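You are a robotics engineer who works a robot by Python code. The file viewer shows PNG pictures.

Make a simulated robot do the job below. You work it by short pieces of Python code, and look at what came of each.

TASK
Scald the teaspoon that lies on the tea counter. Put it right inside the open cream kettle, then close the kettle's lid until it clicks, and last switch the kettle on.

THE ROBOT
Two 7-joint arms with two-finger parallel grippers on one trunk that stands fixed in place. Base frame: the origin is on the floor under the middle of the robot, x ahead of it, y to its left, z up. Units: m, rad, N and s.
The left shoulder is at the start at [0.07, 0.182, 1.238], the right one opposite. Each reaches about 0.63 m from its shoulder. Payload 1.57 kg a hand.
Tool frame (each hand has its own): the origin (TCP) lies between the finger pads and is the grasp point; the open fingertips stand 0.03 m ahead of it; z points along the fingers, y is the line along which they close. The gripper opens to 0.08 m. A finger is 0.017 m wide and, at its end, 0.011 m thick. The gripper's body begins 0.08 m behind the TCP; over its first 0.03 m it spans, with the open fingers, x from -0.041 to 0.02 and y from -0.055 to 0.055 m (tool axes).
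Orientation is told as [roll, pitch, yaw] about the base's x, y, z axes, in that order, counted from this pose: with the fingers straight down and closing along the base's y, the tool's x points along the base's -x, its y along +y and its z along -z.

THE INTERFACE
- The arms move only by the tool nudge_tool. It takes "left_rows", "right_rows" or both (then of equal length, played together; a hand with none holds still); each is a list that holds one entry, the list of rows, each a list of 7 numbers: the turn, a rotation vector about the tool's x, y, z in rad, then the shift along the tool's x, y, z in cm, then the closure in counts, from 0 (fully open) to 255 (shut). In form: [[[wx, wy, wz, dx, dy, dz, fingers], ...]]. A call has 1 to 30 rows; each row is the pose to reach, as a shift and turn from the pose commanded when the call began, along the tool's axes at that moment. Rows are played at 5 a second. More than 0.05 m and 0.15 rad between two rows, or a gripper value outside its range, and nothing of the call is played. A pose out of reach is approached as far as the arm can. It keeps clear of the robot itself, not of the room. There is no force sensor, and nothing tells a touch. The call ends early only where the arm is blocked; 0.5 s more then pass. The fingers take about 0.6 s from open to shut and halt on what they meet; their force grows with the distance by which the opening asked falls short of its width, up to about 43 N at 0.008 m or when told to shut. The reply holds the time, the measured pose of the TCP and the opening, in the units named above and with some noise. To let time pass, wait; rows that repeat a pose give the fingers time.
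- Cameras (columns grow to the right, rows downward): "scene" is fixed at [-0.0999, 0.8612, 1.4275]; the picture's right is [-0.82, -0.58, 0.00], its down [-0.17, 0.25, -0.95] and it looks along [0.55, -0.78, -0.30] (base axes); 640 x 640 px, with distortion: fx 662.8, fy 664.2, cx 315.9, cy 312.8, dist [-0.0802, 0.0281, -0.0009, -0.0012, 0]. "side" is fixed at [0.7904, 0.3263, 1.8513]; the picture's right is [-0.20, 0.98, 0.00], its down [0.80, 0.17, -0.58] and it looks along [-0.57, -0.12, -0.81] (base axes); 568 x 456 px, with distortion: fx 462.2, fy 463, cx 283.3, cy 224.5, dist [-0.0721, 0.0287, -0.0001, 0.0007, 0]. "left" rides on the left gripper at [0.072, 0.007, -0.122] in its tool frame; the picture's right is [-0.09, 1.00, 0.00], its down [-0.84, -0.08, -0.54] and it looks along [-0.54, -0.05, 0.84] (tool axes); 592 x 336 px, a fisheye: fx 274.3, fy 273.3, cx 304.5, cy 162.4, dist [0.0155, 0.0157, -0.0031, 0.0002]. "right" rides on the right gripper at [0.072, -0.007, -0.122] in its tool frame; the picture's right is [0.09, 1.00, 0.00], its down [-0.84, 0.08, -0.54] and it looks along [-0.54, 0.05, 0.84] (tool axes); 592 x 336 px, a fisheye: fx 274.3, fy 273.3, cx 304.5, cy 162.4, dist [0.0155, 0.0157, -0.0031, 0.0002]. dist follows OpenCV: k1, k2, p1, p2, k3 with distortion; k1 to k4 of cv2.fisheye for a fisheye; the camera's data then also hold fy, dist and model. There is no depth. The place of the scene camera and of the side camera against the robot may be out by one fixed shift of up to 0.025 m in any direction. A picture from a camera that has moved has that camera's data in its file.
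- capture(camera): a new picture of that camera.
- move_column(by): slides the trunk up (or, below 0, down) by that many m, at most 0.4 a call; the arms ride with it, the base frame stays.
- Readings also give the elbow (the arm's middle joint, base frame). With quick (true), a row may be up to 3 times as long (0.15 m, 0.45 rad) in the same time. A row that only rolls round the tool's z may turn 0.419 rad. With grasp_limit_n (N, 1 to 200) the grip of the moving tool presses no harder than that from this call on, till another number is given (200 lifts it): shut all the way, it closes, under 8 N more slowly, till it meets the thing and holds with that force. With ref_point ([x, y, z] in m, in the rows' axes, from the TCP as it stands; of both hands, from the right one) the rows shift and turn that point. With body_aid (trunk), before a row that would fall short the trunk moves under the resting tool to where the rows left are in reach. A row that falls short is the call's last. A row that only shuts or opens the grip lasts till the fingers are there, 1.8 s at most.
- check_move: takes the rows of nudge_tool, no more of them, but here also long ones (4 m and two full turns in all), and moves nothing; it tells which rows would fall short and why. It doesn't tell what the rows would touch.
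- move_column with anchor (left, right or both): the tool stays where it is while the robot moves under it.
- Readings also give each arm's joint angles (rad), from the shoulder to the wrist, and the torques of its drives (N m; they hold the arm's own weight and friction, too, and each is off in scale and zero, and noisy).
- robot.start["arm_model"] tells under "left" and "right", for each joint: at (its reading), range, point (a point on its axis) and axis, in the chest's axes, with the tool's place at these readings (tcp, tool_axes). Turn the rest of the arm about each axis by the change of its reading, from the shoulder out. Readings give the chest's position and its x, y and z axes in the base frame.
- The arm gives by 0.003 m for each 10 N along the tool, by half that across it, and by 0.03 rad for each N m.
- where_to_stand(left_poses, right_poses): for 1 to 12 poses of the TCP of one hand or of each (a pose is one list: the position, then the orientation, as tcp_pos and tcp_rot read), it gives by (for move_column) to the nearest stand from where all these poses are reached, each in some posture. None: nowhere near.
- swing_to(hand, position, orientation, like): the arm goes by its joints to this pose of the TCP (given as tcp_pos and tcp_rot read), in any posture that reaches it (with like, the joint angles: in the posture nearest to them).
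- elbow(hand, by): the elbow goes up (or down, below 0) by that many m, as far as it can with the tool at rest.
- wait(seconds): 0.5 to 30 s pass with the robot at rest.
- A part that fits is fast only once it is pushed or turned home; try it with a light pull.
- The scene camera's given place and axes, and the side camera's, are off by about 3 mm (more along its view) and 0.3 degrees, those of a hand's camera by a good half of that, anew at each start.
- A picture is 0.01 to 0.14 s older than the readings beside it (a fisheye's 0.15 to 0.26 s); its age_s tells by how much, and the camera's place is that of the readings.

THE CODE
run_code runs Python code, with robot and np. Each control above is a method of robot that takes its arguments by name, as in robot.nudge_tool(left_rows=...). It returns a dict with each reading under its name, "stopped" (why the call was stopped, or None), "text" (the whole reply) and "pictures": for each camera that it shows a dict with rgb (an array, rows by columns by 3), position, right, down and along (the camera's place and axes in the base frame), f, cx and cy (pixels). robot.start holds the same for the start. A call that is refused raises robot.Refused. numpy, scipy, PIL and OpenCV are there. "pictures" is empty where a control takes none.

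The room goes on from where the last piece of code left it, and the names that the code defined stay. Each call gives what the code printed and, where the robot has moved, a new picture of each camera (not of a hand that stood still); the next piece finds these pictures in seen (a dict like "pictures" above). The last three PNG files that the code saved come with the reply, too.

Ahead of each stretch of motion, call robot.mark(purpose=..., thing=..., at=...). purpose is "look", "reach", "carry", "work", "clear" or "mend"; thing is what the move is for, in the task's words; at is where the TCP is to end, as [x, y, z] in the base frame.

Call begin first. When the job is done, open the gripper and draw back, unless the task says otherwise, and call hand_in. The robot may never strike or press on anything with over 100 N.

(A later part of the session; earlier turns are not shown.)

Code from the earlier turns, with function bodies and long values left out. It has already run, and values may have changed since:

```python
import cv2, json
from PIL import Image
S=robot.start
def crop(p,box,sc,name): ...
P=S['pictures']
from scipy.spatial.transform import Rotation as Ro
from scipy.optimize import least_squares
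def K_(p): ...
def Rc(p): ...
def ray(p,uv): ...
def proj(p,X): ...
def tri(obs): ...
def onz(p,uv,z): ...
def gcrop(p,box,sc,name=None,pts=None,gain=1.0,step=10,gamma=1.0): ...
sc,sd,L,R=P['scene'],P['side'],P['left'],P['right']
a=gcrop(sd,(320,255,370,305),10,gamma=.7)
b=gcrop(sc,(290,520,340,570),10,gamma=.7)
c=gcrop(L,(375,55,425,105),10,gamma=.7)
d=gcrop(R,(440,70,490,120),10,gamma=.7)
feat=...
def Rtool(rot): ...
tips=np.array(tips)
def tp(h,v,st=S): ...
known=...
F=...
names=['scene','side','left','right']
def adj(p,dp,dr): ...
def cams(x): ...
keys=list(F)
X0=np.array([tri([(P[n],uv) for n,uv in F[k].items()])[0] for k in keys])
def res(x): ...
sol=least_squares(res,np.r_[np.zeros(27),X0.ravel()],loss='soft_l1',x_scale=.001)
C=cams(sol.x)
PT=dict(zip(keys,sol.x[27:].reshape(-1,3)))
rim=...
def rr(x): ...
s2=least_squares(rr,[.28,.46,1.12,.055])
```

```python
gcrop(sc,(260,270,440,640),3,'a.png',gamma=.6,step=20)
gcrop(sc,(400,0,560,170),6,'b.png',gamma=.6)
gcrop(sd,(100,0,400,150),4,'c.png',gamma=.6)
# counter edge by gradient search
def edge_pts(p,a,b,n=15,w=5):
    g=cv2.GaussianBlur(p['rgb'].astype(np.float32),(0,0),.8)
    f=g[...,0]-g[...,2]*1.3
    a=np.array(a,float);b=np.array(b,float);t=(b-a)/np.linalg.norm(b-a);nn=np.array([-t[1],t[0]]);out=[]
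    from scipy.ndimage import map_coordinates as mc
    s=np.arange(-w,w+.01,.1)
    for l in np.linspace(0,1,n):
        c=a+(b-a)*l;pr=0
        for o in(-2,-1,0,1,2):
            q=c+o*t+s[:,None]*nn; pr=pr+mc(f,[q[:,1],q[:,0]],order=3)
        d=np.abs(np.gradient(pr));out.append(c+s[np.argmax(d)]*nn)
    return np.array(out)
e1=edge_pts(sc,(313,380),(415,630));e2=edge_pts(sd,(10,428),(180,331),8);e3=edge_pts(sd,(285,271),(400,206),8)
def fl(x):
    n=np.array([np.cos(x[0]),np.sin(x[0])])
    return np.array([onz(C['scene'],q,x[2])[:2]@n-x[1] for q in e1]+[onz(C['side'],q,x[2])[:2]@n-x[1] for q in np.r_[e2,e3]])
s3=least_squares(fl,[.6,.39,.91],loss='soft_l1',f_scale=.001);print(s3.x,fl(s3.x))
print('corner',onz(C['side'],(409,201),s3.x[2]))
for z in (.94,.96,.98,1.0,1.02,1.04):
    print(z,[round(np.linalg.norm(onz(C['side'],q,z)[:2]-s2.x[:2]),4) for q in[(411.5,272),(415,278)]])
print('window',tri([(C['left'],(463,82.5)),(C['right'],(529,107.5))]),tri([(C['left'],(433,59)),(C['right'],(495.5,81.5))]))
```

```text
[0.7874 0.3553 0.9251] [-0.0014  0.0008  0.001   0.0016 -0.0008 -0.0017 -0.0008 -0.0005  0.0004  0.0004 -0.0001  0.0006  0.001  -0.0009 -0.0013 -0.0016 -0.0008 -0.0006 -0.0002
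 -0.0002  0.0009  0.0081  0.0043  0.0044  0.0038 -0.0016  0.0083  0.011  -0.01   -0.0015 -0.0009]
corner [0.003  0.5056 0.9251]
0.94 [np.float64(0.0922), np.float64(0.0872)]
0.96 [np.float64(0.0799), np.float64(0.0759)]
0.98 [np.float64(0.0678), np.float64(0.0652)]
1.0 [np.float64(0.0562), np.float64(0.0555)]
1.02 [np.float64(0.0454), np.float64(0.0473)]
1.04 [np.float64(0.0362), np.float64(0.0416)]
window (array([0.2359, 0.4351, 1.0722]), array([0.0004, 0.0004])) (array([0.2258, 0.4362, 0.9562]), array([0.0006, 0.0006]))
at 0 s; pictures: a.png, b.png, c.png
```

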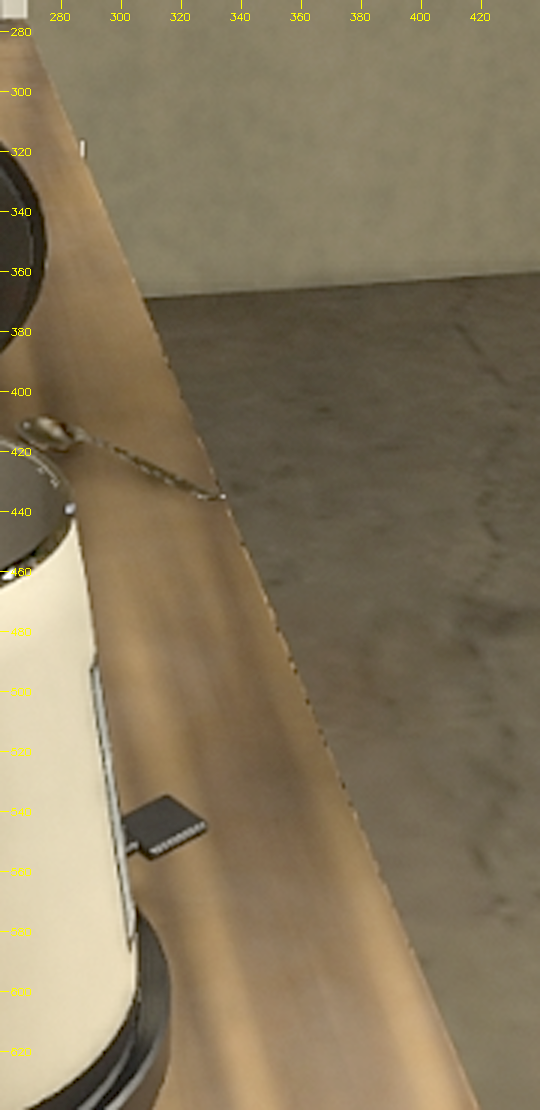

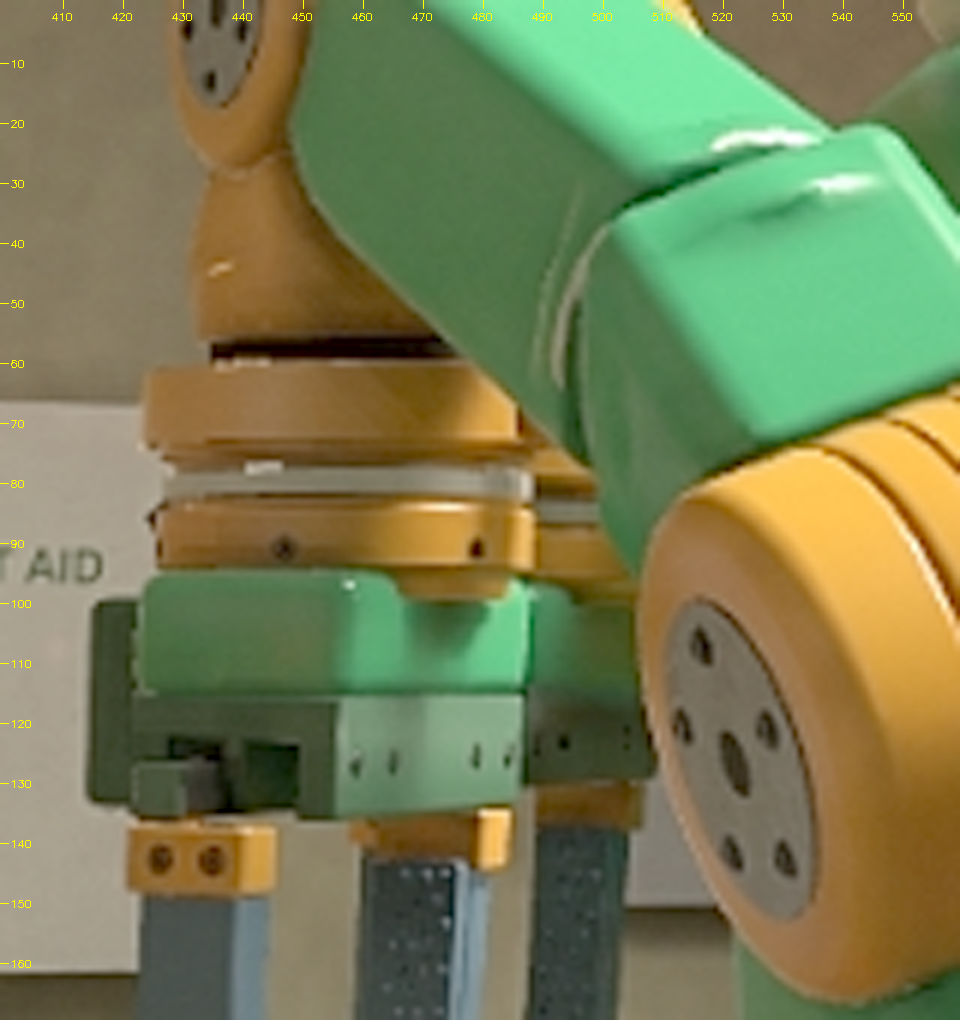

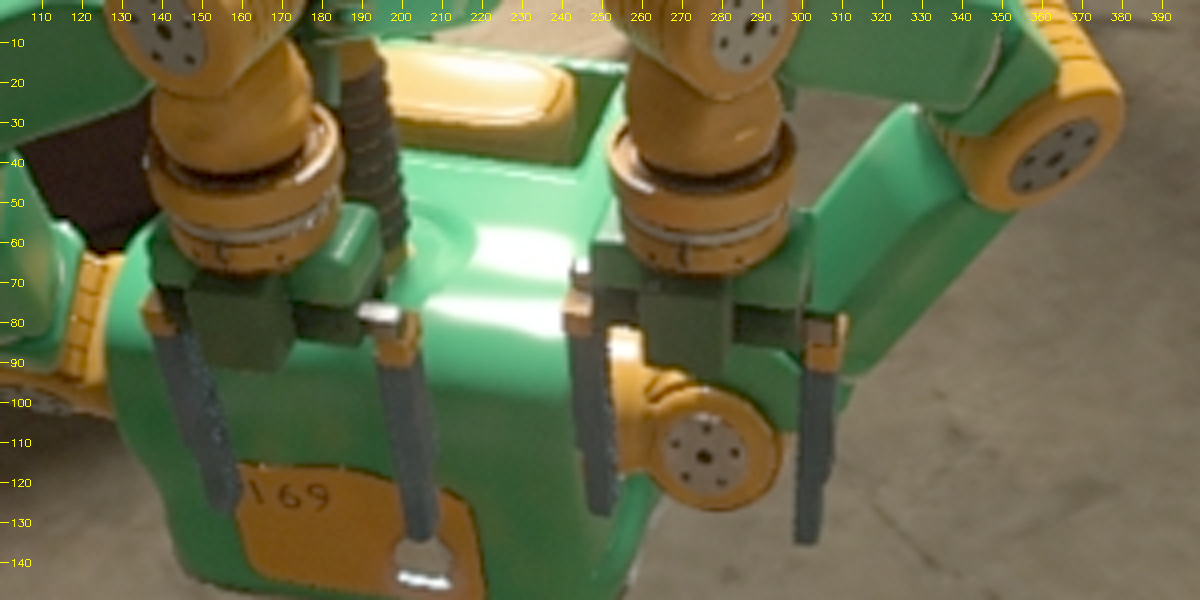

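```python
from scipy.interpolate import CubicSpline, PchipInterpolator
from scipy.spatial.transform import RotationSpline
d2r=np.pi/180
def RT(r,p,y): return Rtool(np.array([r,p,y])*d2r)
def rpy(Rm): return Ro.from_matrix(Rm@np.diag([-1,1,-1.])).as_euler('xyz')
cmd={'p':np.array([0.1924,0.2017,1.3136]),'R':RT(0,0,0),'g':0}
def torows(poses):
    out=[]
    for p,Rm,g in poses:
        w=Ro.from_matrix(cmd['R'].T@Rm).as_rotvec();d=cmd['R'].T@(p-cmd['p'])*100
        out.append([float(x) for x in np.r_[w,d]]+[int(round(g))])
    return out
def path(wps,n,ease=(1,1)):
    W=[(cmd['p'],cmd['R'],cmd['g'])]+[(np.array(p,float),Rm,g) for p,Rm,g in wps]
    t=[0]
    for a,b in zip(W,W[1:]):
        t.append(t[-1]+max(np.linalg.norm(a[0]-b[0]),Ro.from_matrix(a[1].T@b[1]).magnitude()/3,1e-3))
    t=np.array(t)/t[-1]
    ps=CubicSpline(t,[w[0] for w in W],bc_type='natural') if len(W)>2 else PchipInterpolator(t,[w[0] for w in W])
    rv=PchipInterpolator(t,np.unwrap([rpy(w[1]) for w in W],axis=0));gs=PchipInterpolator(t,[w[2] for w in W])
    k=(np.arange(n)+.5)/n;v=np.ones(n)
    if ease[0]: v=np.minimum(v,np.sin(np.minimum(k/.25,1)*np.pi/2))
    if ease[1]: v=np.minimum(v,np.sin(np.minimum((1-k)/.3,1)*np.pi/2))
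    s=np.cumsum(v)/v.sum()
    return [(ps(x),Rtool(rv(x)),float(gs(x))) for x in s]
def steps(poses):
    W=[(cmd['p'],cmd['R'],0)]+list(poses)
    return max(np.linalg.norm(a[0]-b[0]) for a,b in zip(W,W[1:])),max(Ro.from_matrix(a[1].T@b[1]).magnitude() for a,b in zip(W,W[1:]))
def chk(poses):
    print('steps',steps(poses));print(robot.check_move(left_rows=[torows(poses)])['text'])
def go(poses,**kw):
    global last
    last=robot.nudge_tool(left_rows=[torows(poses)],**kw)
    cmd.update(p=np.array(poses[-1][0]),R=poses[-1][1],g=poses[-1][2])
    print(last['text']);print('stopped',last['stopped'],'err',np.array(last['left_tcp_pos'])-cmd['p'],Ro.from_matrix(Rtool(last['left_tcp_rot'])@cmd['R'].T).as_rotvec())
    return last
ep={'right':[(317,133),(321,130),(300,145),(292,151)],'left':[(262,145),(256,152),(245,165),(268,138)]}
def fl(x):
    n=np.array([np.cos(x[0]),np.sin(x[0])])
    return np.array([onz(C['scene'],q,x[2])[:2]@n-x[1] for q in e1]+[onz(C['side'],q,x[2])[:2]@n-x[1] for q in e2[:6]]+[onz(C[c],q,x[2])[:2]@n-x[1] for c in ep for q in ep[c]])
s3=least_squares(fl,[.6,.39,.91],loss='soft_l1',f_scale=.001);print(s3.x,fl(s3.x))
Rg=RT(0,-58,2)
pre=np.array([0.415,0.065,0.985])
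pp=path([([0.29,0.19,1.13],RT(0,-28,0),70),(pre,Rg,140)],17)
for p,Rm,g in pp: print(p,rpy(Rm)/d2r,round(g),p-0.21*Rm[:,2])
chk(pp)
print(robot.where_to_stand(left_poses=[[0.455,0.066,0.932]+list(rpy(Rg)),[0.285,0.475,1.065,0,0,-46*d2r],[0.285,0.475,1.27,0,0,-46*d2r],[0.26,0.34,0.97,0.3,0,-46*d2r]])['text'])
```

```text
[0.7848 0.3501 0.9116] [ 0.      0.002   0.002   0.0025 -0.0002 -0.0012 -0.0005 -0.0002  0.0005  0.0005 -0.0001  0.0005  0.0009 -0.0012 -0.0016 -0.0011 -0.0004 -0.0003 -0.
 -0.0002  0.0008  0.0005  0.0002 -0.0001  0.0002 -0.0002 -0.0003 -0.0005 -0.0001]
[0.1951 0.2021 1.3081] [ 0.     -0.8008  0.    ] 2 [0.1921 0.2021 1.518 ]
[0.2027 0.2031 1.2922] [ 0.     -3.0922  0.    ] 8 [0.1913 0.2031 1.5019]
[0.2142 0.2043 1.2683] [ 0.    -6.558  0.   ] 17 [0.1902 0.2043 1.4769]
[0.2282 0.2052 1.2398] [  0.     -10.7224   0.    ] 27 [0.1892 0.2052 1.4461]
[0.2431 0.2047 1.2108] [  0.     -15.0371   0.    ] 38 [0.1886 0.2047 1.4137]
[0.2581 0.2025 1.1828] [  0.     -19.3362   0.    ] 49 [0.1886 0.2025 1.381 ]
[0.2736 0.1978 1.156 ] [  0.     -23.6193   0.    ] 59 [0.1895 0.1978 1.3484]
[0.2896 0.1902 1.1307] [  0.     -27.8861   0.    ] 70 [0.1913 0.1902 1.3163]
[0.306  0.1794 1.107 ] [ -0.     -32.1376   0.0526] 80 [0.1943 0.1793 1.2848]
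[0.323  0.1655 1.0848] [  0.     -36.3749   0.2059] 90 [0.1984 0.1651 1.2539]
[0.3403 0.1492 1.0639] [  0.     -40.5976   0.4442] 100 [0.2037 0.1481 1.2233]
[0.358  0.1308 1.044 ] [  0.     -44.8057   0.7517] 110 [0.21   0.1289 1.193 ]
[0.3756 0.1113 1.0251] [ -0.     -48.9274   1.1062] 119 [0.2173 0.1082 1.1631]
[0.3915 0.0929 1.0087] [ -0.     -52.6091   1.4555] 128 [0.2247 0.0886 1.1363]
[0.4041 0.0779 0.9959] [ -0.     -55.5097   1.7453] 134 [0.2311 0.0727 1.1149]
[0.4122 0.0683 0.9878] [ -0.     -57.363    1.9345] 139 [0.2355 0.0623 1.1011]
[0.415 0.065 0.985] [ -0. -58.   2.] 140 [0.237  0.0588 1.0963]
steps (np.float64(0.03252191777615909), 0.0753057483109162)
left hand would fall short: row 7, 8, 9, 10, 11, 12, 13, 14, 15, 16, 17 (row 7: joint 4 at its end (1 is at the shoulder); short by 0.011 m and 0.035 rad; another posture of the arm reaches the last pose; with body_aid the robot looks for a place from which the rows are in reach)
by: None
at 0 s; pictures: scene, side
```

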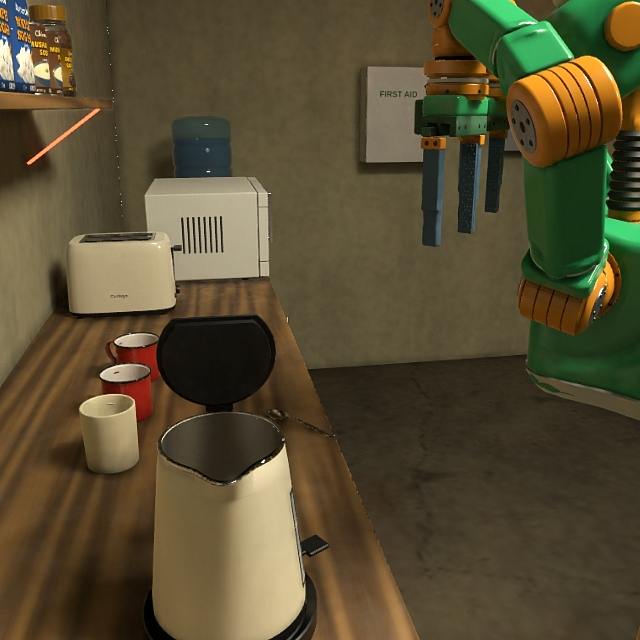

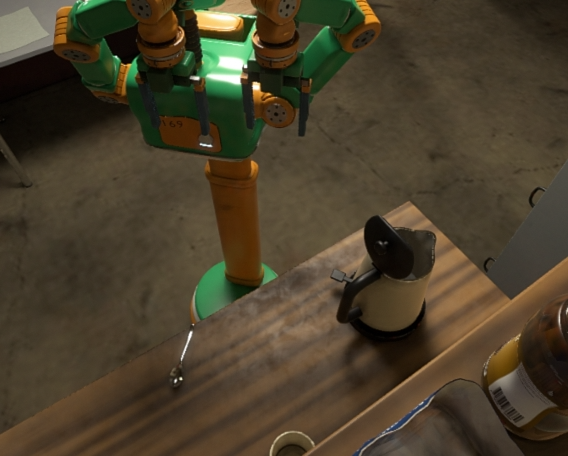

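```python
AM=S['arm_model']['left'];q0=np.array(AM['at']);rng=np.array(AM['range']);AP=np.array(AM['point']);AX=np.array(AM['axis']);AX/=np.linalg.norm(AX,axis=1)[:,None]
chest=np.array(S['chest position'])
def fk(q,dz=0):
    Rm=np.eye(3);t=np.zeros(3);pts=[];axs=[]
    for i in range(7):
        pts.append(Rm@AP[i]+t);axs.append(Rm@AX[i])
        Ri=Ro.from_rotvec(AX[i]*(q[i]-q0[i])).as_matrix();ti=AP[i]-Ri@AP[i]
        t=Rm@ti+t;Rm=Rm@Ri
    c=chest+[0,0,dz]
    return Rm@np.array(AM['tcp'])+t+c,Rm@np.array(AM['tool_axes']).T,np.array(pts)+c,np.array(axs)
def ik(p,Rm,qs,dz=0,w=.002):
    def f(q):
        a,b,_,_=fk(q,dz);return np.r_[a-p,.2*Ro.from_matrix(b@Rm.T).as_rotvec(),w*(q-qs)]
    s=least_squares(f,np.clip(qs,rng[:,0]+1e-3,rng[:,1]-1e-3),bounds=(rng[:,0],rng[:,1]))
    return s.x,np.linalg.norm(s.fun[:6])
rs=np.random.RandomState(0)
def sols(p,Rm,dz=0,n=14):
    out=[]
    for i in range(n):
        q,e=ik(np.array(p),Rm,rs.uniform(rng[:,0],rng[:,1]),dz,w=1e-4)
        if e<.002: out.append(q)
    return out
for nm,p,Rm in[('grasp',[.455,.066,.934],Rg),('in',[.285,.475,1.065],RT(0,0,-46)),('above',[.285,.475,1.27],RT(0,0,-46)),('sw',[.26,.34,.97],RT(17,0,-46))]:
    print(nm,robot.where_to_stand(left_poses=[list(p)+list(rpy(Rm))])['text'])
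    for q in sols(p,Rm): print('   ',np.round(q,2),np.round(fk(q)[2][3],3))
```

```text
grasp by: 0.0
    [-0.07 -0.34 -0.25  1.73 -0.62 -0.75  0.32] [0.08  0.104 1.033]
    [ 1.06  0.38 -1.87  1.73 -0.06 -1.38  1.88] [0.252 0.243 1.129]
    [ 0.02 -0.12 -0.46  1.73 -0.61 -0.9   0.6 ] [0.096 0.147 1.023]
    [-0.08 -0.39 -0.21  1.73 -0.62 -0.72  0.26] [0.078 0.096 1.036]
    [ 1.51  0.06 -2.49  1.73 -2.86  1.31 -0.67] [0.288 0.182 1.207]
    [ 0.24  0.18 -0.81  1.73 -0.51 -1.12  1.  ] [0.138 0.206 1.03 ]
    [ 1.51  0.06 -2.49  1.73 -2.86  1.31 -0.67] [0.288 0.182 1.207]
    [ 0.47  0.34 -1.14  1.73 -0.38 -1.25  1.29] [0.177 0.236 1.053]
    [ 0.3   0.24 -0.9   1.73  2.67  1.16 -2.06] [0.148 0.216 1.035]
in by: 0.0
    [1.65 0.33 1.48 1.27 1.52 1.66 0.73] [0.27  0.274 1.256]
    [1.89 0.34 1.73 1.27 1.2  1.42 0.78] [0.261 0.275 1.298]
    [-0.11  1.75  0.03  1.27  1.77 -1.55 -1.09] [0.098 0.397 1.276]
    [-0.86  1.6   1.01  1.27  1.55 -1.72 -1.08] [0.099 0.4   1.246]
    [-0.71  2.57 -0.84  1.27  0.24  1.03  1.25] [0.195 0.315 1.361]
    [1.58 0.34 1.4  1.27 1.61 1.73 0.73] [0.27  0.275 1.243]
    [ 2.68  0.8   2.57  1.27  2.8  -1.04 -1.53] [0.152 0.346 1.359]
    [ 0.46  1.3   0.08  1.27  1.14 -2.01 -1.15] [0.116 0.393 1.198]
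    [2.34 0.51 2.2  1.27 0.46 1.07 1.12] [0.212 0.304 1.355]
    [-0.71  2.57 -0.84  1.27  0.24  1.03  1.25] [0.195 0.315 1.361]
above by: None
sw by: 0.0
    [ 0.51 -0.32  1.01  2.39  2.56  2.01  0.97] [0.186 0.132 1.058]
    [ 0.2   1.83 -0.76  2.39 -2.15  1.02 -3.  ] [0.079 0.397 1.282]
    [ 1.59 -0.4   1.98  2.39 -0.98 -1.21 -2.92] [0.28  0.116 1.234]
    [-0.27  0.6   0.47  2.39  0.58 -2.01 -0.74] [0.044 0.315 1.065]
    [ 1.59 -0.4   1.98  2.39  2.16  1.21  0.22] [0.28  0.116 1.234]
    [-0.27  0.6   0.47  2.39  0.58 -2.01 -0.74] [0.044 0.315 1.065]
    [-0.62  2.57 -0.48  2.39  0.38 -0.38  1.22] [0.19  0.309 1.372]
    [-0.27  0.6   0.47  2.39 -2.56  2.01  2.4 ] [0.044 0.315 1.065]
    [ 1.59 -0.4   1.98  2.39  2.16  1.21  0.22] [0.28  0.116 1.234]
    [ 1.79 -0.3   2.16  2.39  2.15  1.01  0.08] [0.283 0.136 1.274]
    [ 2.11  1.84 -2.41  2.39 -2.2   1.41  3.  ] [0.041 0.396 1.201]
    [ 1.59 -0.4   1.98  2.39  2.16  1.21  0.22] [0.28  0.116 1.234]
    [ 2.23  1.89 -2.51  2.39  0.93 -1.46 -0.18] [0.038 0.394 1.19 ]
at 0 s; pictures: scene, side
```

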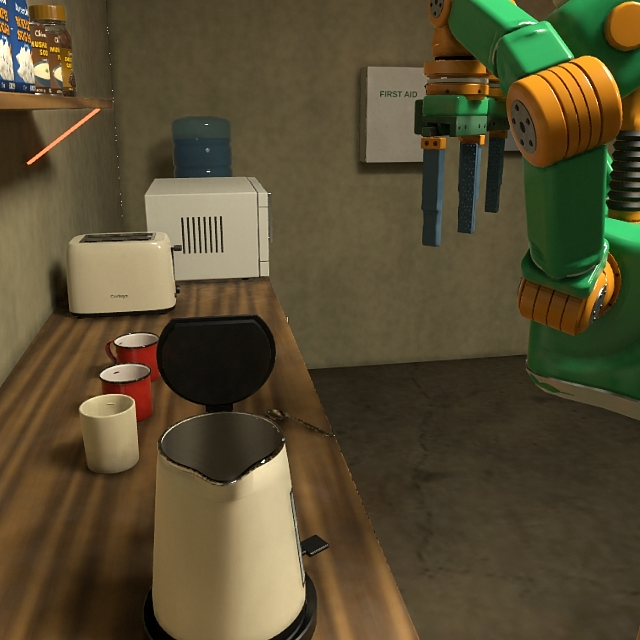

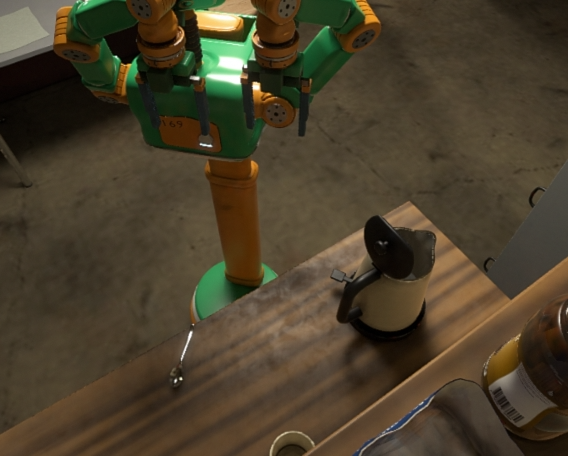

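```python
def ck(wps):
    poses=[(np.array(p,float),Rm,0) for p,Rm in wps]
    return robot.check_move(left_rows=[torows(poses)])['text']
u=np.array([-.69,.724,0]);u/=np.linalg.norm(u);v=np.array([u[1],-u[0],0]);ez=np.array([0,0,1.])
def RK(tv,tu,yaw):  # fingers lean toward +v by tv and toward +u by tu
    return Ro.from_rotvec(-u*tv*d2r).as_matrix()@Ro.from_rotvec(v*tu*d2r).as_matrix()@RT(0,0,yaw)
print(RK(15,0,-46)[:,2]@v,RK(0,15,-46)[:,2]@u)
tail=[([.455,.066,.934],Rg),([.44,.1,1.0],RT(0,-45,0)),([.33,.25,1.18],RK(20,0,-20)),([.24,.40,1.26],RK(18,0,-46)),([.285,.475,1.25],RK(15,0,-46)),([.285,.475,1.065],RK(8,0,-46))]
for mid in ([([.30,.20,1.22],RT(0,-10,0)),([.38,.16,1.08],RT(0,-32,0))],
            [([.34,.20,1.27],RT(0,-20,0)),([.43,.16,1.12],RT(0,-45,0))],
            [([.32,.20,1.15],RT(0,0,0)),([.38,.14,1.02],RT(0,-20,0))],
            [([.36,.22,1.33],RT(0,-40,0)),([.47,.16,1.2],RT(0,-65,0))]):
    print(ck(mid+[(pre,Rg)]+tail))
print()
for qg in ([0.3,0.24,-0.9,1.73,-.47,-1.16,1.08],[0.3,0.24,-0.9,1.73,2.67,1.16,-2.06],[0.0,0.2,-0.6,1.9,-.6,-1.0,.8]):
    q,e=ik(pre,Rg,np.array(qg));print(q,e,fk(q)[2][3])
    for s in np.linspace(0,1,9):
        a,b,pts,_=fk(q0+(q-q0)*s);print('   ',a,b[:,2],pts[3])
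```

```text
0.25881904510252074 0.25881904510252074
left hand would fall short: row 3, 4, 5, 7, 8, 9 (row 3: joint 1, 2 at its end (1 is at the shoulder); short by 0.08 m and 0.262 rad; another posture of the arm reaches the last pose; with body_aid the robot looks for a place from which the rows are in reach)
left hand would fall short: row 3, 4, 5, 7, 8, 9 (row 3: joint 1, 2 at its end (1 is at the shoulder); short by 0.094 m and 0.14 rad; another posture of the arm reaches the last pose; with body_aid the robot looks for a place from which the rows are in reach)
left hand would fall short: row 3, 4, 5, 7, 8, 9 (row 3: joint 1, 2 at its end (1 is at the shoulder); short by 0.067 m and 0.489 rad; another posture of the arm reaches the last pose; with body_aid the robot looks for a place from which the rows are in reach)
left hand would fall short: row 3, 4, 5, 7, 8, 9 (row 3: joint 1, 2 at its end (1 is at the shoulder); short by 0.129 m and 0.07 rad; another posture of the arm reaches the last pose; with body_aid the robot looks for a place from which the rows are in reach)

[ 0.2416  0.2663 -0.9168  2.0866 -0.4757 -1.4365  0.9593] 1.573341909450438e-05 [0.1361 0.2227 1.0322]
    [0.1926 0.2    1.3135] [ 0.0016  0.0012 -1.    ] [0.0538 0.3048 1.419 ]
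    [0.2676 0.1834 1.2999] [ 0.2038 -0.4781 -0.8544] [0.0636 0.3518 1.3768]
    [0.3432 0.1845 1.2992] [ 0.419  -0.7495 -0.5125] [0.0756 0.3844 1.3227]
    [0.4128 0.2046 1.2864] [ 0.629  -0.7626 -0.1511] [0.089  0.3995 1.2615]
    [0.4683 0.2276 1.2445] [ 0.8116 -0.579   0.0781] [0.1027 0.3956 1.1986]
    [0.5014 0.2315 1.1743] [ 0.9408 -0.3217  0.1067] [0.1154 0.3732 1.1396]
    [0.5046 0.2021 1.0925] [ 0.9935 -0.1059 -0.0412] [0.1259 0.3343 1.0896]
    [0.4748 0.141  1.0231] [ 0.959   0.009  -0.2833] [0.1331 0.2825 1.0529]
    [0.415 0.065 0.985] [ 0.8476  0.0296 -0.5299] [0.1361 0.2227 1.0322]
[ 0.2417  0.2661 -0.9173  2.086   2.6655  1.4366 -2.1818] 1.575914910963126e-05 [0.1361 0.2226 1.0322]
    [0.1926 0.2    1.3135] [ 0.0016  0.0012 -1.    ] [0.0538 0.3048 1.419 ]
    [0.1604 0.1706 1.3146] [-0.3071 -0.5393 -0.7841] [0.0636 0.3518 1.3768]
    [0.1431 0.1699 1.363 ] [-0.5338 -0.8195 -0.2086] [0.0756 0.3844 1.3227]
    [0.1597 0.224  1.4164] [-0.5758 -0.6702  0.4683] [0.089  0.3995 1.2615]
    [0.2183 0.3161 1.4195] [-0.3791 -0.1577  0.9118] [0.1027 0.3956 1.1986]
    [0.3076 0.3891 1.3415] [0.0181 0.4289 0.9032] [0.1154 0.3732 1.1396]
    [0.3963 0.3795 1.2007] [0.4782 0.7392 0.4742] [0.1259 0.3343 1.0896]
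    [0.4432 0.2604 1.059 ] [ 0.8085  0.5777 -0.1123] [0.1331 0.2825 1.0528]
    [0.415 0.065 0.985] [ 0.8476  0.0296 -0.5299] [0.1361 0.2226 1.0322]
[ 0.0221  0.0537 -0.6786  2.0867 -0.5799 -1.2719  0.6724] 1.5788412633405328e-05 [0.0937 0.18   1.0196]
    [0.1926 0.2    1.3135] [ 0.0016  0.0012 -1.    ] [0.0538 0.3048 1.419 ]
    [0.266  0.1845 1.2966] [ 0.1816 -0.4831 -0.8565] [0.0678 0.3551 1.3729]
    [0.3389 0.1831 1.2912] [ 0.3779 -0.7697 -0.5146] [0.0813 0.3881 1.3128]
    [0.4058 0.1991 1.2754] [ 0.5838 -0.7993 -0.1425] [0.0926 0.4003 1.2447]
    [0.4591 0.2197 1.2338] [ 0.7769 -0.6203  0.1081] [0.1004 0.3905 1.1757]
    [0.4906 0.2253 1.1662] [ 0.9245 -0.3471  0.1576] [0.1041 0.3594 1.1129]
    [0.4941 0.2007 1.0874] [ 0.9946 -0.1026  0.0146] [0.1038 0.3103 1.0628]
    [0.4678 0.1435 1.0201] [ 0.9686  0.0303 -0.2469] [0.0999 0.2484 1.0307]
    [0.415 0.065 0.985] [ 0.8476  0.0296 -0.5299] [0.0937 0.18   1.0196]
at 0 s; pictures: scene, side
```

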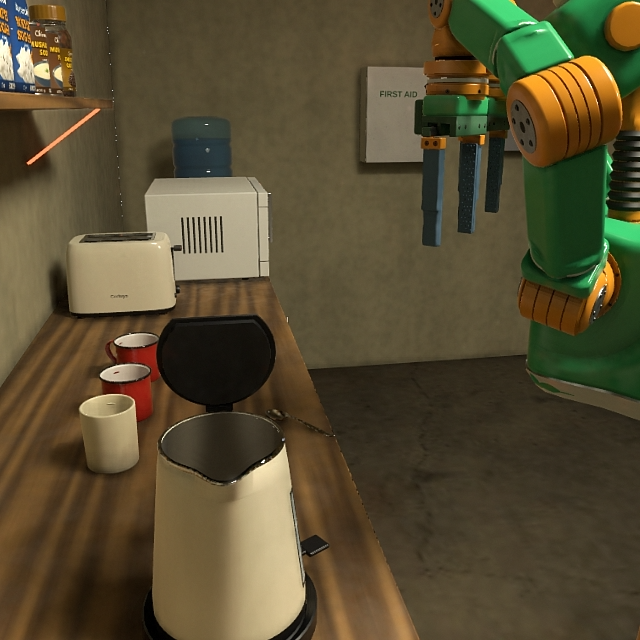

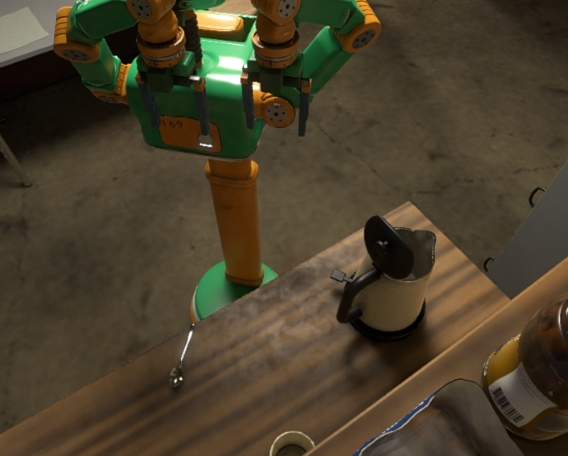

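```python
pre=np.array([0.42,0.065,0.99])
def simfollow(q,wps,n=8,dz=0,pr=True):
    p,Rm,_,_=fk(q,dz)
    for p2,R2 in wps:
        p2=np.array(p2,float);w=Ro.from_matrix(R2@Rm.T).as_rotvec();em=0
        for s in np.linspace(0,1,n+1)[1:]:
            q,e=ik(p+(p2-p)*s,Ro.from_rotvec(w*s).as_matrix()@Rm,q,dz);em=max(em,e)
        p,Rm=p2,R2
        if pr: print('  ',p2,np.round(q,2),'elbow',np.round(fk(q,dz)[2][3],3),'err %.4f'%em)
    return q
for qg in ([0.24,0.27,-0.92,2.09,-.47,-1.44,.96],[0.5,0.55,-1.2,2.09,-.3,-1.6,1.3],[0.1,0.1,-0.7,2.09,-.5,-1.3,.7]):
    q,e=ik(pre,Rg,np.array(qg));print(q,e,fk(q)[2][3])
    simfollow(q,tail)
for nm,a,b in[('shelf corner',(110,99),None),]:
    pass
n_=np.array([.707,.707])
print('mugs',[onz(C['scene'],q,.91) for q in[(112,465),(128,412),(140,372)]])
print('shelf edge',[ (z,onz(C['side'],(400,383),z)[:2]@n_,onz(C['scene'],(50,100),z)[:2]@n_) for z in(1.40,1.42,1.435,1.44,1.45)])
```

```text
[ 0.2659  0.2597 -0.9068  2.0833 -0.4534 -1.4479  0.9456] 1.542377566170765e-06 [0.1413 0.2214 1.0337]
   [0.455 0.066 0.934] [ 0.3   0.24 -0.9   1.73 -0.47 -1.16  1.08] elbow [0.149 0.216 1.035] err 0.0000
   [0.44 0.1  1.  ] [ 0.46  0.34 -0.71  2.08  0.03 -1.61  0.78] elbow [0.179 0.242 1.056] err 0.0000
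   [0.33 0.25 1.18] [ 2.04  1.06 -1.43  2.09  1.71 -2.01  0.65] elbow [0.182 0.361 1.299] err 0.0001
   [0.24 0.4  1.26] [ 2.97  1.09 -2.43  1.39  1.78 -2.01 -0.75] elbow [0.108 0.369 1.347] err 0.0661
   [0.285 0.475 1.25 ] [ 2.97  1.2  -2.38  1.11  1.55 -2.01 -1.12] elbow [0.103 0.38  1.328] err 0.0595
   [0.285 0.475 1.065] [ 2.86  1.76 -2.48  1.52  1.28 -1.81 -1.01] elbow [0.081 0.399 1.206] err 0.0037
[ 0.5625  0.4163 -1.2213  2.0833 -0.2959 -1.5745  1.265 ] 3.918304022669639e-06 [0.1889 0.2514 1.0661]
   [0.455 0.066 0.934] [ 0.56  0.37 -1.24  1.73 -0.34 -1.28  1.38] elbow [0.189 0.242 1.063] err 0.0000
   [0.44 0.1  1.  ] [ 0.72  0.54 -1.04  2.08  0.21 -1.57  1.11] elbow [0.21  0.279 1.098] err 0.0000
   [0.33 0.25 1.18] [ 2.04  1.06 -1.43  2.09  1.71 -2.01  0.65] elbow [0.182 0.361 1.299] err 0.0000
   [0.24 0.4  1.26] [ 2.97  1.09 -2.43  1.39  1.78 -2.01 -0.75] elbow [0.108 0.369 1.347] err 0.0661
   [0.285 0.475 1.25 ] [ 2.97  1.2  -2.38  1.11  1.55 -2.01 -1.12] elbow [0.103 0.38  1.328] err 0.0595
   [0.285 0.475 1.065] [ 2.86  1.76 -2.48  1.52  1.28 -1.81 -1.01] elbow [0.081 0.399 1.206] err 0.0037
[ 0.0859  0.09   -0.7112  2.0833 -0.5444 -1.3218  0.7112] 2.412019463850962e-06 [0.1071 0.1874 1.0214]
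   [0.455 0.066 0.934] [ 0.15  0.09 -0.68  1.73 -0.55 -1.05  0.86] elbow [0.121 0.187 1.024] err 0.0000
   [0.44 0.1  1.  ] [ 0.31  0.15 -0.52  2.08 -0.11 -1.6   0.52] elbow [0.157 0.203 1.037] err 0.0000
   [0.33 0.25 1.18] [ 2.04  1.06 -1.43  2.09  1.71 -2.01  0.65] elbow [0.182 0.361 1.299] err 0.0001
   [0.24 0.4  1.26] [ 2.97  1.09 -2.43  1.39  1.78 -2.01 -0.75] elbow [0.108 0.369 1.347] err 0.0661
   [0.285 0.475 1.25 ] [ 2.97  1.2  -2.38  1.11  1.55 -2.01 -1.12] elbow [0.103 0.38  1.328] err 0.0595
   [0.285 0.475 1.065] [ 2.86  1.76 -2.48  1.52  1.28 -1.81 -1.01] elbow [0.081 0.399 1.206] err 0.0037
mugs [array([0.6474, 0.3368, 0.91  ]), array([0.7705, 0.2048, 0.91  ]), array([0.8953, 0.0714, 0.91  ])]
shelf edge [(1.4, np.float64(0.7464274863724031), np.float64(0.005395451894298775)), (1.42, np.float64(0.7485675817535166), np.float64(0.4990516689508398)), (1.435, np.float64(0.7501726532893518), np.float64(0.8692938317432483)), (1.44, np.float64(0.7507076771346302), np.float64(0.9927078860073808)), (1.45, np.float64(0.7517777248251869), np.float64(1.2395359945356514))]
at 0 s; pictures: none, as the robot has not moved
```

```python
KC=np.array([.2963,.4638,0]);ZR=1.1204;HG=np.array([.3390,.4185,1.1238])
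def Raz(az,tilt,roll):
    # fingers lean 'tilt' deg from straight down toward azimuth az; roll 0 = camera underneath
    return Ro.from_euler('z',az*d2r).as_matrix()@RT(0,-tilt,0)@Ro.from_euler('z',roll*d2r).as_matrix()
def box(x,y,z,st=.006):
    g=[np.linspace(a,b,max(2,int((b-a)/st)+1)) for a,b in(x,y,z)]
    G=np.array(np.meshgrid(*g,indexing='ij')).reshape(3,-1).T
    m=np.zeros(len(G),bool)
    for i,(a,b) in enumerate((x,y,z)): m|=(G[:,i]==a)|(G[:,i]==b)
    return G[m]
def cyl(r,z0,z1):
    return np.array([[r*np.cos(a),r*np.sin(a),z] for a in np.linspace(0,6.28,24) for z in np.linspace(z0,z1,8)])
def hand(gap):
    h=gap/2
    return {'fing':np.r_[box((-.0085,.0085),(h,h+.012),(-.07,.03)),box((-.0085,.0085),(-h-.012,-h),(-.07,.03))],
     'body':np.r_[box((-.02,.02),(-.055,.055),(-.125,-.08),.01),box((-.041,-.02),(-.025,.025),(-.125,-.08),.01),box((-.014,.014),(-h-.016,h+.016),(-.08,-.068)),cyl(.036,-.17,-.125),cyl(.042,-.25,-.17)],
     'cam':box((.03,.092),(-.02,.03),(-.145,-.105),.01)}
def seg(X,a,b):
    a=np.array(a);b=np.array(b);t=np.clip((X-a)@(b-a)/((b-a)@(b-a)),0,1);return np.linalg.norm(X-a-t[:,None]*(b-a),axis=1)
def dk(X,ang=80.5,lid=True):
    r=np.hypot(X[:,0]-KC[0],X[:,1]-KC[1]);q=np.c_[r,X[:,2]]
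    d={'wall':seg(q,(.0575,ZR),(.0745,.93))-.003,'floor':seg(q,(0,.937),(.074,.937))}
    d['handle']=np.minimum(seg(X,KC-u*.06+ez*1.10,KC-u*.125+ez*1.085),seg(X,KC-u*.125+ez*1.085,KC-u*.13+ez*.98))-.012
    if lid:
        a=ang*d2r;er=u*np.cos(a)+ez*np.sin(a);nn=-u*np.sin(a)+ez*np.cos(a);Y=X-HG
        rr_,vv,n_=Y@er,Y@v,Y@nn
        dr=np.maximum(np.maximum(np.hypot(rr_-.0625,vv)-.0585,rr_-.104),0);dn=np.maximum(np.abs(n_)-.007,0)
        d['lid']=np.hypot(dr,dn)
    return d
def spoonpts(th,sg=1,grip=.045):
    d=np.array([-sg*np.cos(th*d2r),0,np.sin(th*d2r)]);g=np.array([sg*.002,0,.027])
    pts=[g+d*s for s in np.linspace(-grip,.14-grip,20)]
    pts+=[g+d*(.14-grip-.022)+[0,y,0] for y in(-.014,.014)]
    return np.array(pts)
def clear(p,Rm,gap=.008,sp=None,**kw):
    H=hand(gap)
    if sp is not None: H['spoon']=sp
    out={}
    for k,X in H.items():
        d=dk(X@Rm.T+p,**kw);kk=min(d,key=lambda z:d[z].min());out[k]=(kk,round(float(d[kk].min()),3))
    return out
sp=spoonpts(58)
qg,_=ik(np.array([.455,.066,.934]),Rg,np.array([0.3,0.24,-0.9,1.73,-.47,-1.16,1.08]))
for az,tilt,roll in[(45,35,180),(25,35,180),(25,35,165),(25,35,-165),(10,35,180)]:
    Rk=Raz(az,tilt,roll);pin=KC+u*.012+ez*1.08;pab=pin+[0,0,.18]-.02*np.array([np.cos(az*d2r),np.sin(az*d2r),0])
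    print(az,tilt,roll,'tip',pin+Rk@sp[19],clear(pin,Rk,sp=sp),clear(pab,Rk,sp=sp))
    if roll==180:
        for dz in(0,.06):
          for sg in (1,-1):
            print(' dz',dz,'sg',sg)
            simfollow(qg,[([.44,.1,1.0],Raz(5,58,0)),([.40,.22,1.15],Raz(15,55,sg*80)),([.30,.36,1.26],Raz(az,50,sg*160)),(pab,Rk),(pin,Rk)],n=5,dz=dz) if az==25 else None
```

```text
45 35 180 tip [0.3036 0.4881 0.9642] {'fing': ('wall', 0.006), 'body': ('lid', 0.0), 'cam': ('lid', 0.019), 'spoon': ('floor', 0.027)} {'fing': ('lid', 0.034), 'body': ('lid', 0.088), 'cam': ('lid', 0.139), 'spoon': ('lid', 0.045)}
 dz 0 sg 1
 dz 0 sg -1
 dz 0.06 sg 1
 dz 0.06 sg -1
25 35 180 tip [0.308  0.4818 0.9642] {'fing': ('wall', 0.003), 'body': ('wall', 0.004), 'cam': ('lid', 0.018), 'spoon': ('floor', 0.027)} {'fing': ('lid', 0.037), 'body': ('lid', 0.1), 'cam': ('lid', 0.144), 'spoon': ('lid', 0.046)}
 dz 0 sg 1
   [0.44 0.1  1.  ] [ 0.31  0.33 -0.81  2.09 -0.35 -1.45  0.93] elbow [0.151 0.239 1.041] err 0.0000
   [0.4  0.22 1.15] [ 0.97  0.9  -0.66  2.51  0.61 -2.01 -0.19] elbow [0.203 0.344 1.169] err 0.0055
   [0.3  0.36 1.26] [ 1.3   1.83 -0.36  2.32  1.56 -1.71 -1.87] elbow [0.031 0.395 1.271] err 0.0095
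   [0.2699 0.464  1.26  ] [ 1.19  1.84 -0.33  1.67  1.58 -1.85 -2.83] elbow [0.031 0.394 1.277] err 0.0000
   [0.288  0.4725 1.08  ] [ 1.37  2.11 -1.41  2.01  1.42 -0.95 -2.72] elbow [-0.02   0.381  1.26 ] err 0.0000
 dz 0 sg -1
   [0.44 0.1  1.  ] [ 0.31  0.33 -0.81  2.09 -0.35 -1.45  0.93] elbow [0.151 0.239 1.041] err 0.0000
   [0.4  0.22 1.15] [ 0.63 -0.4   0.13  2.51 -0.61 -2.01  0.99] elbow [0.209 0.1   1.088] err 0.0056
   [0.3  0.36 1.26] [ 1.89 -0.25  0.84  2.32 -1.45 -2.01  1.26] elbow [0.272 0.145 1.319] err 0.0340
   [0.2699 0.464  1.26  ] [ 2.07  0.23  0.97  1.67 -1.49 -1.95  1.66] elbow [0.248 0.25  1.349] err 0.0000
   [0.288  0.4725 1.08  ] [ 1.65  0.19  1.55  2.01 -1.05 -1.66  1.39] elbow [0.28  0.246 1.256] err 0.0000
 dz 0.06 sg 1
   [0.44 0.1  1.  ] [ 0.23  0.34 -0.86  1.88 -0.47 -1.21  1.09] elbow [0.133 0.24  1.095] err 0.0000
   [0.4  0.22 1.15] [ 0.74  0.97 -0.81  2.51  0.34 -1.79 -0.11] elbow [0.174 0.354 1.207] err 0.0070
   [0.3  0.36 1.26] [ 1.19  2.18 -0.67  2.51  1.47 -1.19 -1.79] elbow [-0.028  0.368  1.357] err 0.0242
   [0.2699 0.464  1.26  ] [ 1.19  2.15 -0.78  1.89  1.75 -1.35 -2.82] elbow [-0.022  0.373  1.353] err 0.0000
   [0.288  0.4725 1.08  ] [ 1.21  2.06 -1.6   1.99  1.24 -0.64 -2.56] elbow [-0.006  0.385  1.327] err 0.0000
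 dz 0.06 sg -1
   [0.44 0.1  1.  ] [ 0.23  0.34 -0.86  1.88 -0.47 -1.21  1.09] elbow [0.133 0.24  1.095] err 0.0000
   [0.4  0.22 1.15] [ 0.26  0.11 -0.1   2.51 -0.2  -1.87  1.64] elbow [0.149 0.204 1.094] err 0.0071
   [0.3  0.36 1.26] [ 1.71 -0.24  0.99  2.51 -1.27 -2.01  1.15] elbow [0.284 0.148 1.34 ] err 0.0340
   [0.2699 0.464  1.26  ] [ 1.87  0.23  1.1   1.9  -1.36 -1.93  1.52] elbow [0.267 0.252 1.37 ] err 0.0000
   [0.288  0.4725 1.08  ] [ 1.49  0.2   1.74  1.99 -0.84 -1.59  1.35] elbow [0.28  0.247 1.277] err 0.0000
25 35 165 tip [0.3146 0.4711 0.9651] {'fing': ('wall', 0.002), 'body': ('wall', 0.003), 'cam': ('lid', 0.039), 'spoon': ('floor', 0.028)} {'fing': ('lid', 0.036), 'body': ('lid', 0.099), 'cam': ('lid', 0.149), 'spoon': ('lid', 0.036)}
25 35 -165 tip [0.304  0.4937 0.9651] {'fing': ('wall', 0.005), 'body': ('wall', 0.002), 'cam': ('lid', 0.0), 'spoon': ('wall', 0.026)} {'fing': ('lid', 0.036), 'body': ('lid', 0.101), 'cam': ('lid', 0.138), 'spoon': ('wall', 0.039)}
10 35 180 tip [0.3098 0.4763 0.9642] {'fing': ('wall', 0.002), 'body': ('wall', 0.004), 'cam': ('lid', 0.018), 'spoon': ('floor', 0.027)} {'fing': ('lid', 0.038), 'body': ('lid', 0.11), 'cam': ('lid', 0.149), 'spoon': ('lid', 0.047)}
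 dz 0 sg 1
 dz 0 sg -1
 dz 0.06 sg 1
 dz 0.06 sg -1
at 0 s; pictures: none, as the robot has not moved
```

```python
from scipy.optimize import minimize
H0=hand(.03);H0['spoon']=sp
def minclear(p,Rm):
    o=[]
    for k,X in H0.items():
        d=dk(X@Rm.T+p)
        o.append(min(d[z].min() for z in d if not(k=='spoon' and z=='floor')))
    return np.array(o)
best={}
for az,tilt,roll in[(45,10,90),(45,20,90),(45,20,120),(30,20,110),(30,25,130),(45,25,140),(20,25,120),(20,25,150),(30,30,150),(45,30,165)]:
    Rk=Raz(az,tilt,roll);z=.962-(Rk@sp[19])[2]
    s=minimize(lambda x:-minclear(np.r_[x,z],Rk).min(),KC[:2]+u[:2]*.015,method='Nelder-Mead',options=dict(xatol=5e-4,fatol=2e-4,initial_simplex=KC[:2]+u[:2]*.015+np.array([[0,0],[.01,0],[0,.01]])))
    p=np.r_[s.x,z];sdir=Rk@(sp[19]-sp[0]);sdir/=np.linalg.norm(sdir)
    best[(az,tilt,roll)]=p
    print(az,tilt,roll,p,'uv',(p-KC)@u,(p-KC)@v,minclear(p,Rk),'spoon lean %.0f'%(np.arccos(-sdir[2])/d2r))
```

```text
45 10 90 [0.2928 0.4808 1.0679] uv 0.014745866366849967 0.009220820204932296 [0.014  0.0138 0.0447 0.017 ] spoon lean 33
45 20 90 [0.2965 0.4726 1.0631] uv 0.006270579576908414 0.006236551524640863 [0.0092 0.003  0.0316 0.008 ] spoon lean 37
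45 20 120 [0.2961 0.4818 1.0713] uv 0.013158574411699563 0.012254720098112272 [0.0112 0.008  0.0459 0.0165] spoon lean 27
30 20 110 [0.3004 0.4721 1.0687] uv 0.003172149203478374 0.00871611213225088 [0.0119 0.0069 0.0412 0.0149] spoon lean 31
30 25 130 [0.306  0.4647 1.0726] uv -0.006037097080890422 0.007578954176480496 [0.0103 0.     0.0413 0.0125] spoon lean 24
45 25 140 [0.2962 0.4885 1.0751] uv 0.017958153204388733 0.016970130817694204 [0.008  0.0046 0.0512 0.011 ] spoon lean 20
20 25 120 [0.2885 0.4822 1.0697] uv 0.01870448881581273 0.0069840362694876335 [-0.0021 -0.0018  0.0433  0.0148] spoon lean 28
20 25 150 [0.3065 0.4752 1.0772] uv 0.0012476285160348995 0.01528034254425246 [0.0133 0.0082 0.0377 0.0211] spoon lean 16
30 30 150 [0.3053 0.476  1.0761] uv 0.0026634216907056056 0.014907593772896138 [0.0094 0.0034 0.039  0.0221] spoon lean 15
45 30 165 [0.296  0.4747 1.0785] uv 0.00810095200293995 0.007239001086770289 [0.007  0.     0.0243 0.0285] spoon lean 8
at 0 s; pictures: none, as the robot has not moved
```

```python
Rk=Raz(45,14,100);pin=KC+u*.015+v*.01+ez*1.072;pab=pin+ez*.175-v*.03+u*.01
ql,_=ik(np.array([.45,.075,.99]),Rg,qg)
for nm,p in(('ab',pab),('in',pin)):
    for qs in([0,2.0,0,1.0,2.0,-1.8,-1.2],[.5,1.8,-.3,1.0,1.6,-1.9,-1.2],[-.4,2.3,-.3,1.0,2.4,-1.6,-1.2]):
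        q,e=ik(p,Rk,np.array(qs));print(nm,np.round(q,2),round(e,4),fk(q)[2][3])
qa,_=ik(pab,Rk,np.array([0.3,2.0,0,1.0,2.0,-1.8,-1.2]))
print(ql,qa)
for s in np.linspace(0,1,11):
    a,b,pts,_=fk(ql+(qa-ql)*s);print(a,b[:,2],np.round(rpy(b)/d2r),'tip',a+b@sp[19],clear(a,b,sp=sp)['spoon'])
```

```text
ab [ 0.27  2.13  0.03  1.27  1.91 -1.8  -1.26] 0.0 [0.0618 0.367  1.3556]
ab [ 0.27  2.08  0.1   1.27  1.85 -1.84 -1.25] 0.0 [0.0641 0.3711 1.349 ]
ab [ 0.2   2.42 -0.35  1.27  2.31 -1.52 -1.43] 0.0 [0.0606 0.3315 1.3983]
in [ 0.28  1.99 -0.57  1.6   1.83 -1.12 -1.11] 0.0001 [0.0678 0.3866 1.3174]
in [ 0.59  1.84 -0.68  1.6   1.64 -1.31 -1.07] 0.0001 [0.0608 0.3962 1.2846]
in [-0.01  2.21 -0.6   1.6   2.17 -0.86 -1.25] 0.0001 [0.0909 0.3644 1.3584]
[ 0.3475  0.2763 -0.853   1.9813 -0.3548 -1.3746  0.9379] [ 0.27    2.1285  0.0255  1.2745  1.9097 -1.7956 -1.2623]
[0.45  0.075 0.99 ] [ 0.8476  0.0296 -0.5299] [ -0. -58.   2.] tip [0.5668 0.0791 0.974 ] ('handle', 0.286)
[0.4417 0.1601 0.9362] [ 0.6992  0.1789 -0.6922] [ 20. -43. -14.] tip [0.5515 0.1708 0.8944] ('handle', 0.204)
[0.4198 0.2486 0.9072] [ 0.5171  0.3116 -0.7972] [ 27. -26. -18.] tip [0.5166 0.2685 0.8428] ('handle', 0.127)
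[0.389  0.331  0.9026] [ 0.3257  0.4026 -0.8555] [ 29. -12. -19.] tip [0.4687 0.3589 0.8204] ('wall', 0.071)
[0.3546 0.4006 0.9192] [ 0.1517  0.441  -0.8846] [ 28.  -0. -19.] tip [0.4167 0.4324 0.8241] ('wall', 0.004)
[0.322  0.4538 0.9525] [ 0.0184  0.4305 -0.9024] [ 24.   8. -20.] tip [0.3691 0.484  0.8487] ('floor', 0.002)
[0.2953 0.4894 0.9984] [-0.0585  0.3859 -0.9207] [ 20.  12. -22.] tip [0.3328 0.5133 0.8892] ('floor', 0.002)
[0.2767 0.5081 1.0533] [-0.0731  0.3258 -0.9426] [ 15.  13. -26.] tip [0.3111 0.5221 0.9414] ('wall', -0.003)
[0.2665 0.5106 1.1147] [-0.03    0.266  -0.9635] [ 12.  10. -33.] tip [0.3031 0.5131 1.0026] ('wall', -0.002)
[0.2634 0.4974 1.1802] [ 0.0577  0.2147 -0.975 ] [ 11.   6. -42.] tip [0.305  0.488  1.0703] ('wall', 0.015)
[0.2646 0.4681 1.247 ] [ 0.1711  0.171  -0.9703] [ 14.   2. -55.] tip [0.3109 0.4471 1.1406] ('lid', 0.03)
at 0 s; pictures: none, as the robot has not moved
```

```python
qpre,e=ik(pre,Rg,np.array([0.32,0.32,-0.97,2.08,-.43,-1.48,1.0]));print(qpre,e)
robot.mark(purpose="reach",thing="teaspoon",at=[0.452,0.066,0.935])
try:
    last=robot.swing_to(hand="left",position=pre.tolist(),orientation=rpy(Rg).tolist(),like=qpre.tolist())
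    print(last['text']);cmd.update(p=pre.copy(),R=Rg)
except robot.Refused as ex: print('refused',ex)
```

```text
[ 0.3221  0.2994 -0.9669  2.0833 -0.4238 -1.4784  1.0109] 4.148144419513735e-07
time: 5.1
left_tcp_pos: [0.42, 0.0656, 0.99]
left_tcp_rot: [-0.012, -1.013, 0.041]
left_finger_gap: 0.0801
left_joint angles: [0.276, 0.269, -0.916, 2.089, -0.447, -1.454, 0.956]
left_joint torques: [3.73, -1.63, 1.11, 2.78, -0.68, 0.39, 0.01]
left_elbow: [0.1433, 0.2218, 1.0337]
right_tcp_pos: [0.2269, 0.0355, 1.3133]
right_tcp_rot: [0.003, 0.003, 0.002]
right_finger_gap: 0.0799
right_joint angles: [2.585, -0.117, -1.452, 0.997, -0.635, 2.011, -1.738]
right_joint torques: [3.22, 3.11, 1.29, -2.26, 0.05, 0.03, -0.04]
right_elbow: [0.1821, -0.1382, 1.4235]
trunk travel left (down, up): [-0.875, 0.065]
chest position: [0.0019, 0.0005, 1.2379]
chest axes: [[1.0, 0.0, -0.0018], [0.0, 1.0, -0.0007], [0.0018, 0.0007, 1.0]]
at 5 s; pictures: scene, left, side
```

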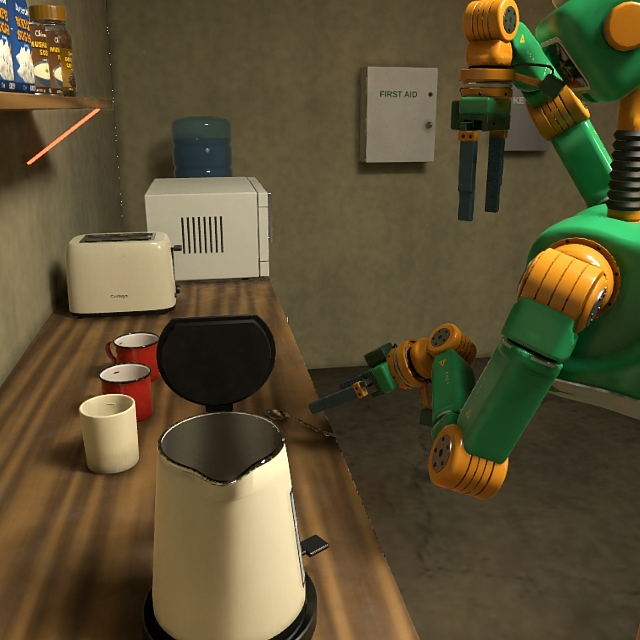

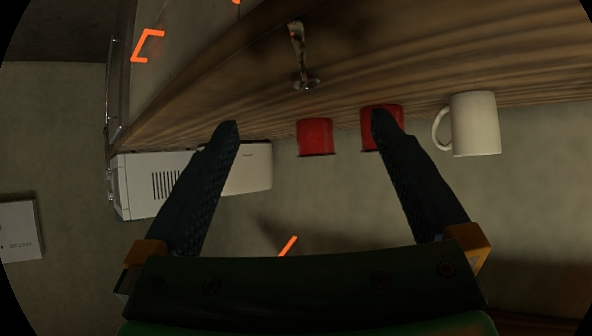

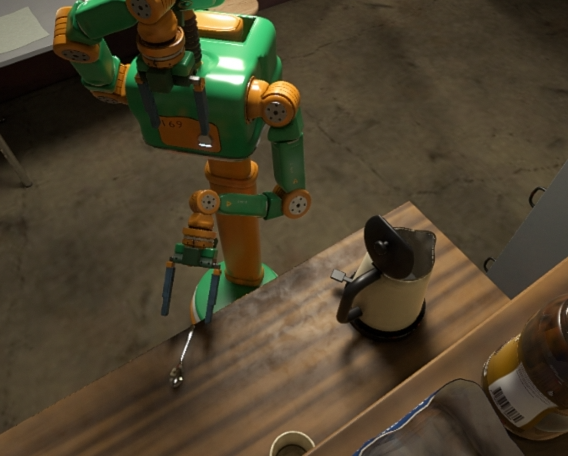

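```python
def avgcap(cam,n=5):
    ps=[robot.capture(camera=cam) for i in range(n)]
    p=dict(ps[-1]['pictures'][cam]);p['rgb']=np.mean([x['pictures'][cam]['rgb'] for x in ps],0).round().astype(np.uint8)
    for k in('position','right','down','along'): p[k]=np.mean([x['pictures'][cam][k] for x in ps],0)
    return p
L1=avgcap('left');print({k:v_ for k,v_ in L1.items() if k!='rgb'})
gcrop(L1,(260,0,350,105),10,'a.png',pts=proj(L1,[PT['hend'],PT['neck'],PT['btip']]),gamma=.55)
sc1=avgcap('scene');sd1=avgcap('side')
Cs=adj(sc1,sol.x[3:6]+sol.x[:3],sol.x[6:9]);Cd=adj(sd1,sol.x[9:12]+sol.x[:3],sol.x[12:15])
tips=np.array([tp('left',[dx,s*dy,.03],last) for s in(-1,1) for dx in(-.0075,.0075) for dy in(.04,.05)])
gcrop(Cs,(258,375,358,450),11,'b.png',pts=proj(Cs,tips),gamma=.6)
gcrop(Cd,(150,285,230,395),9,'c.png',pts=proj(Cd,tips),gamma=.6)
```

```text
{'position': array([0.28  , 0.0669, 0.9946]), 'right': array([0.0153, 0.9971, 0.0743]), 'down': array([-0.0143, -0.0741,  0.9972]), 'along': array([ 0.9998, -0.0163,  0.0131]), 'f': 274.3, 'cx': 304.5, 'cy': 162.4, 'fy': 273.3, 'dist': array([ 0.0155,  0.0157, -0.0031,  0.0002]), 'model': 'fisheye', 'age_s': 0.209}
at 5 s; pictures: a.png, b.png, c.png
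```

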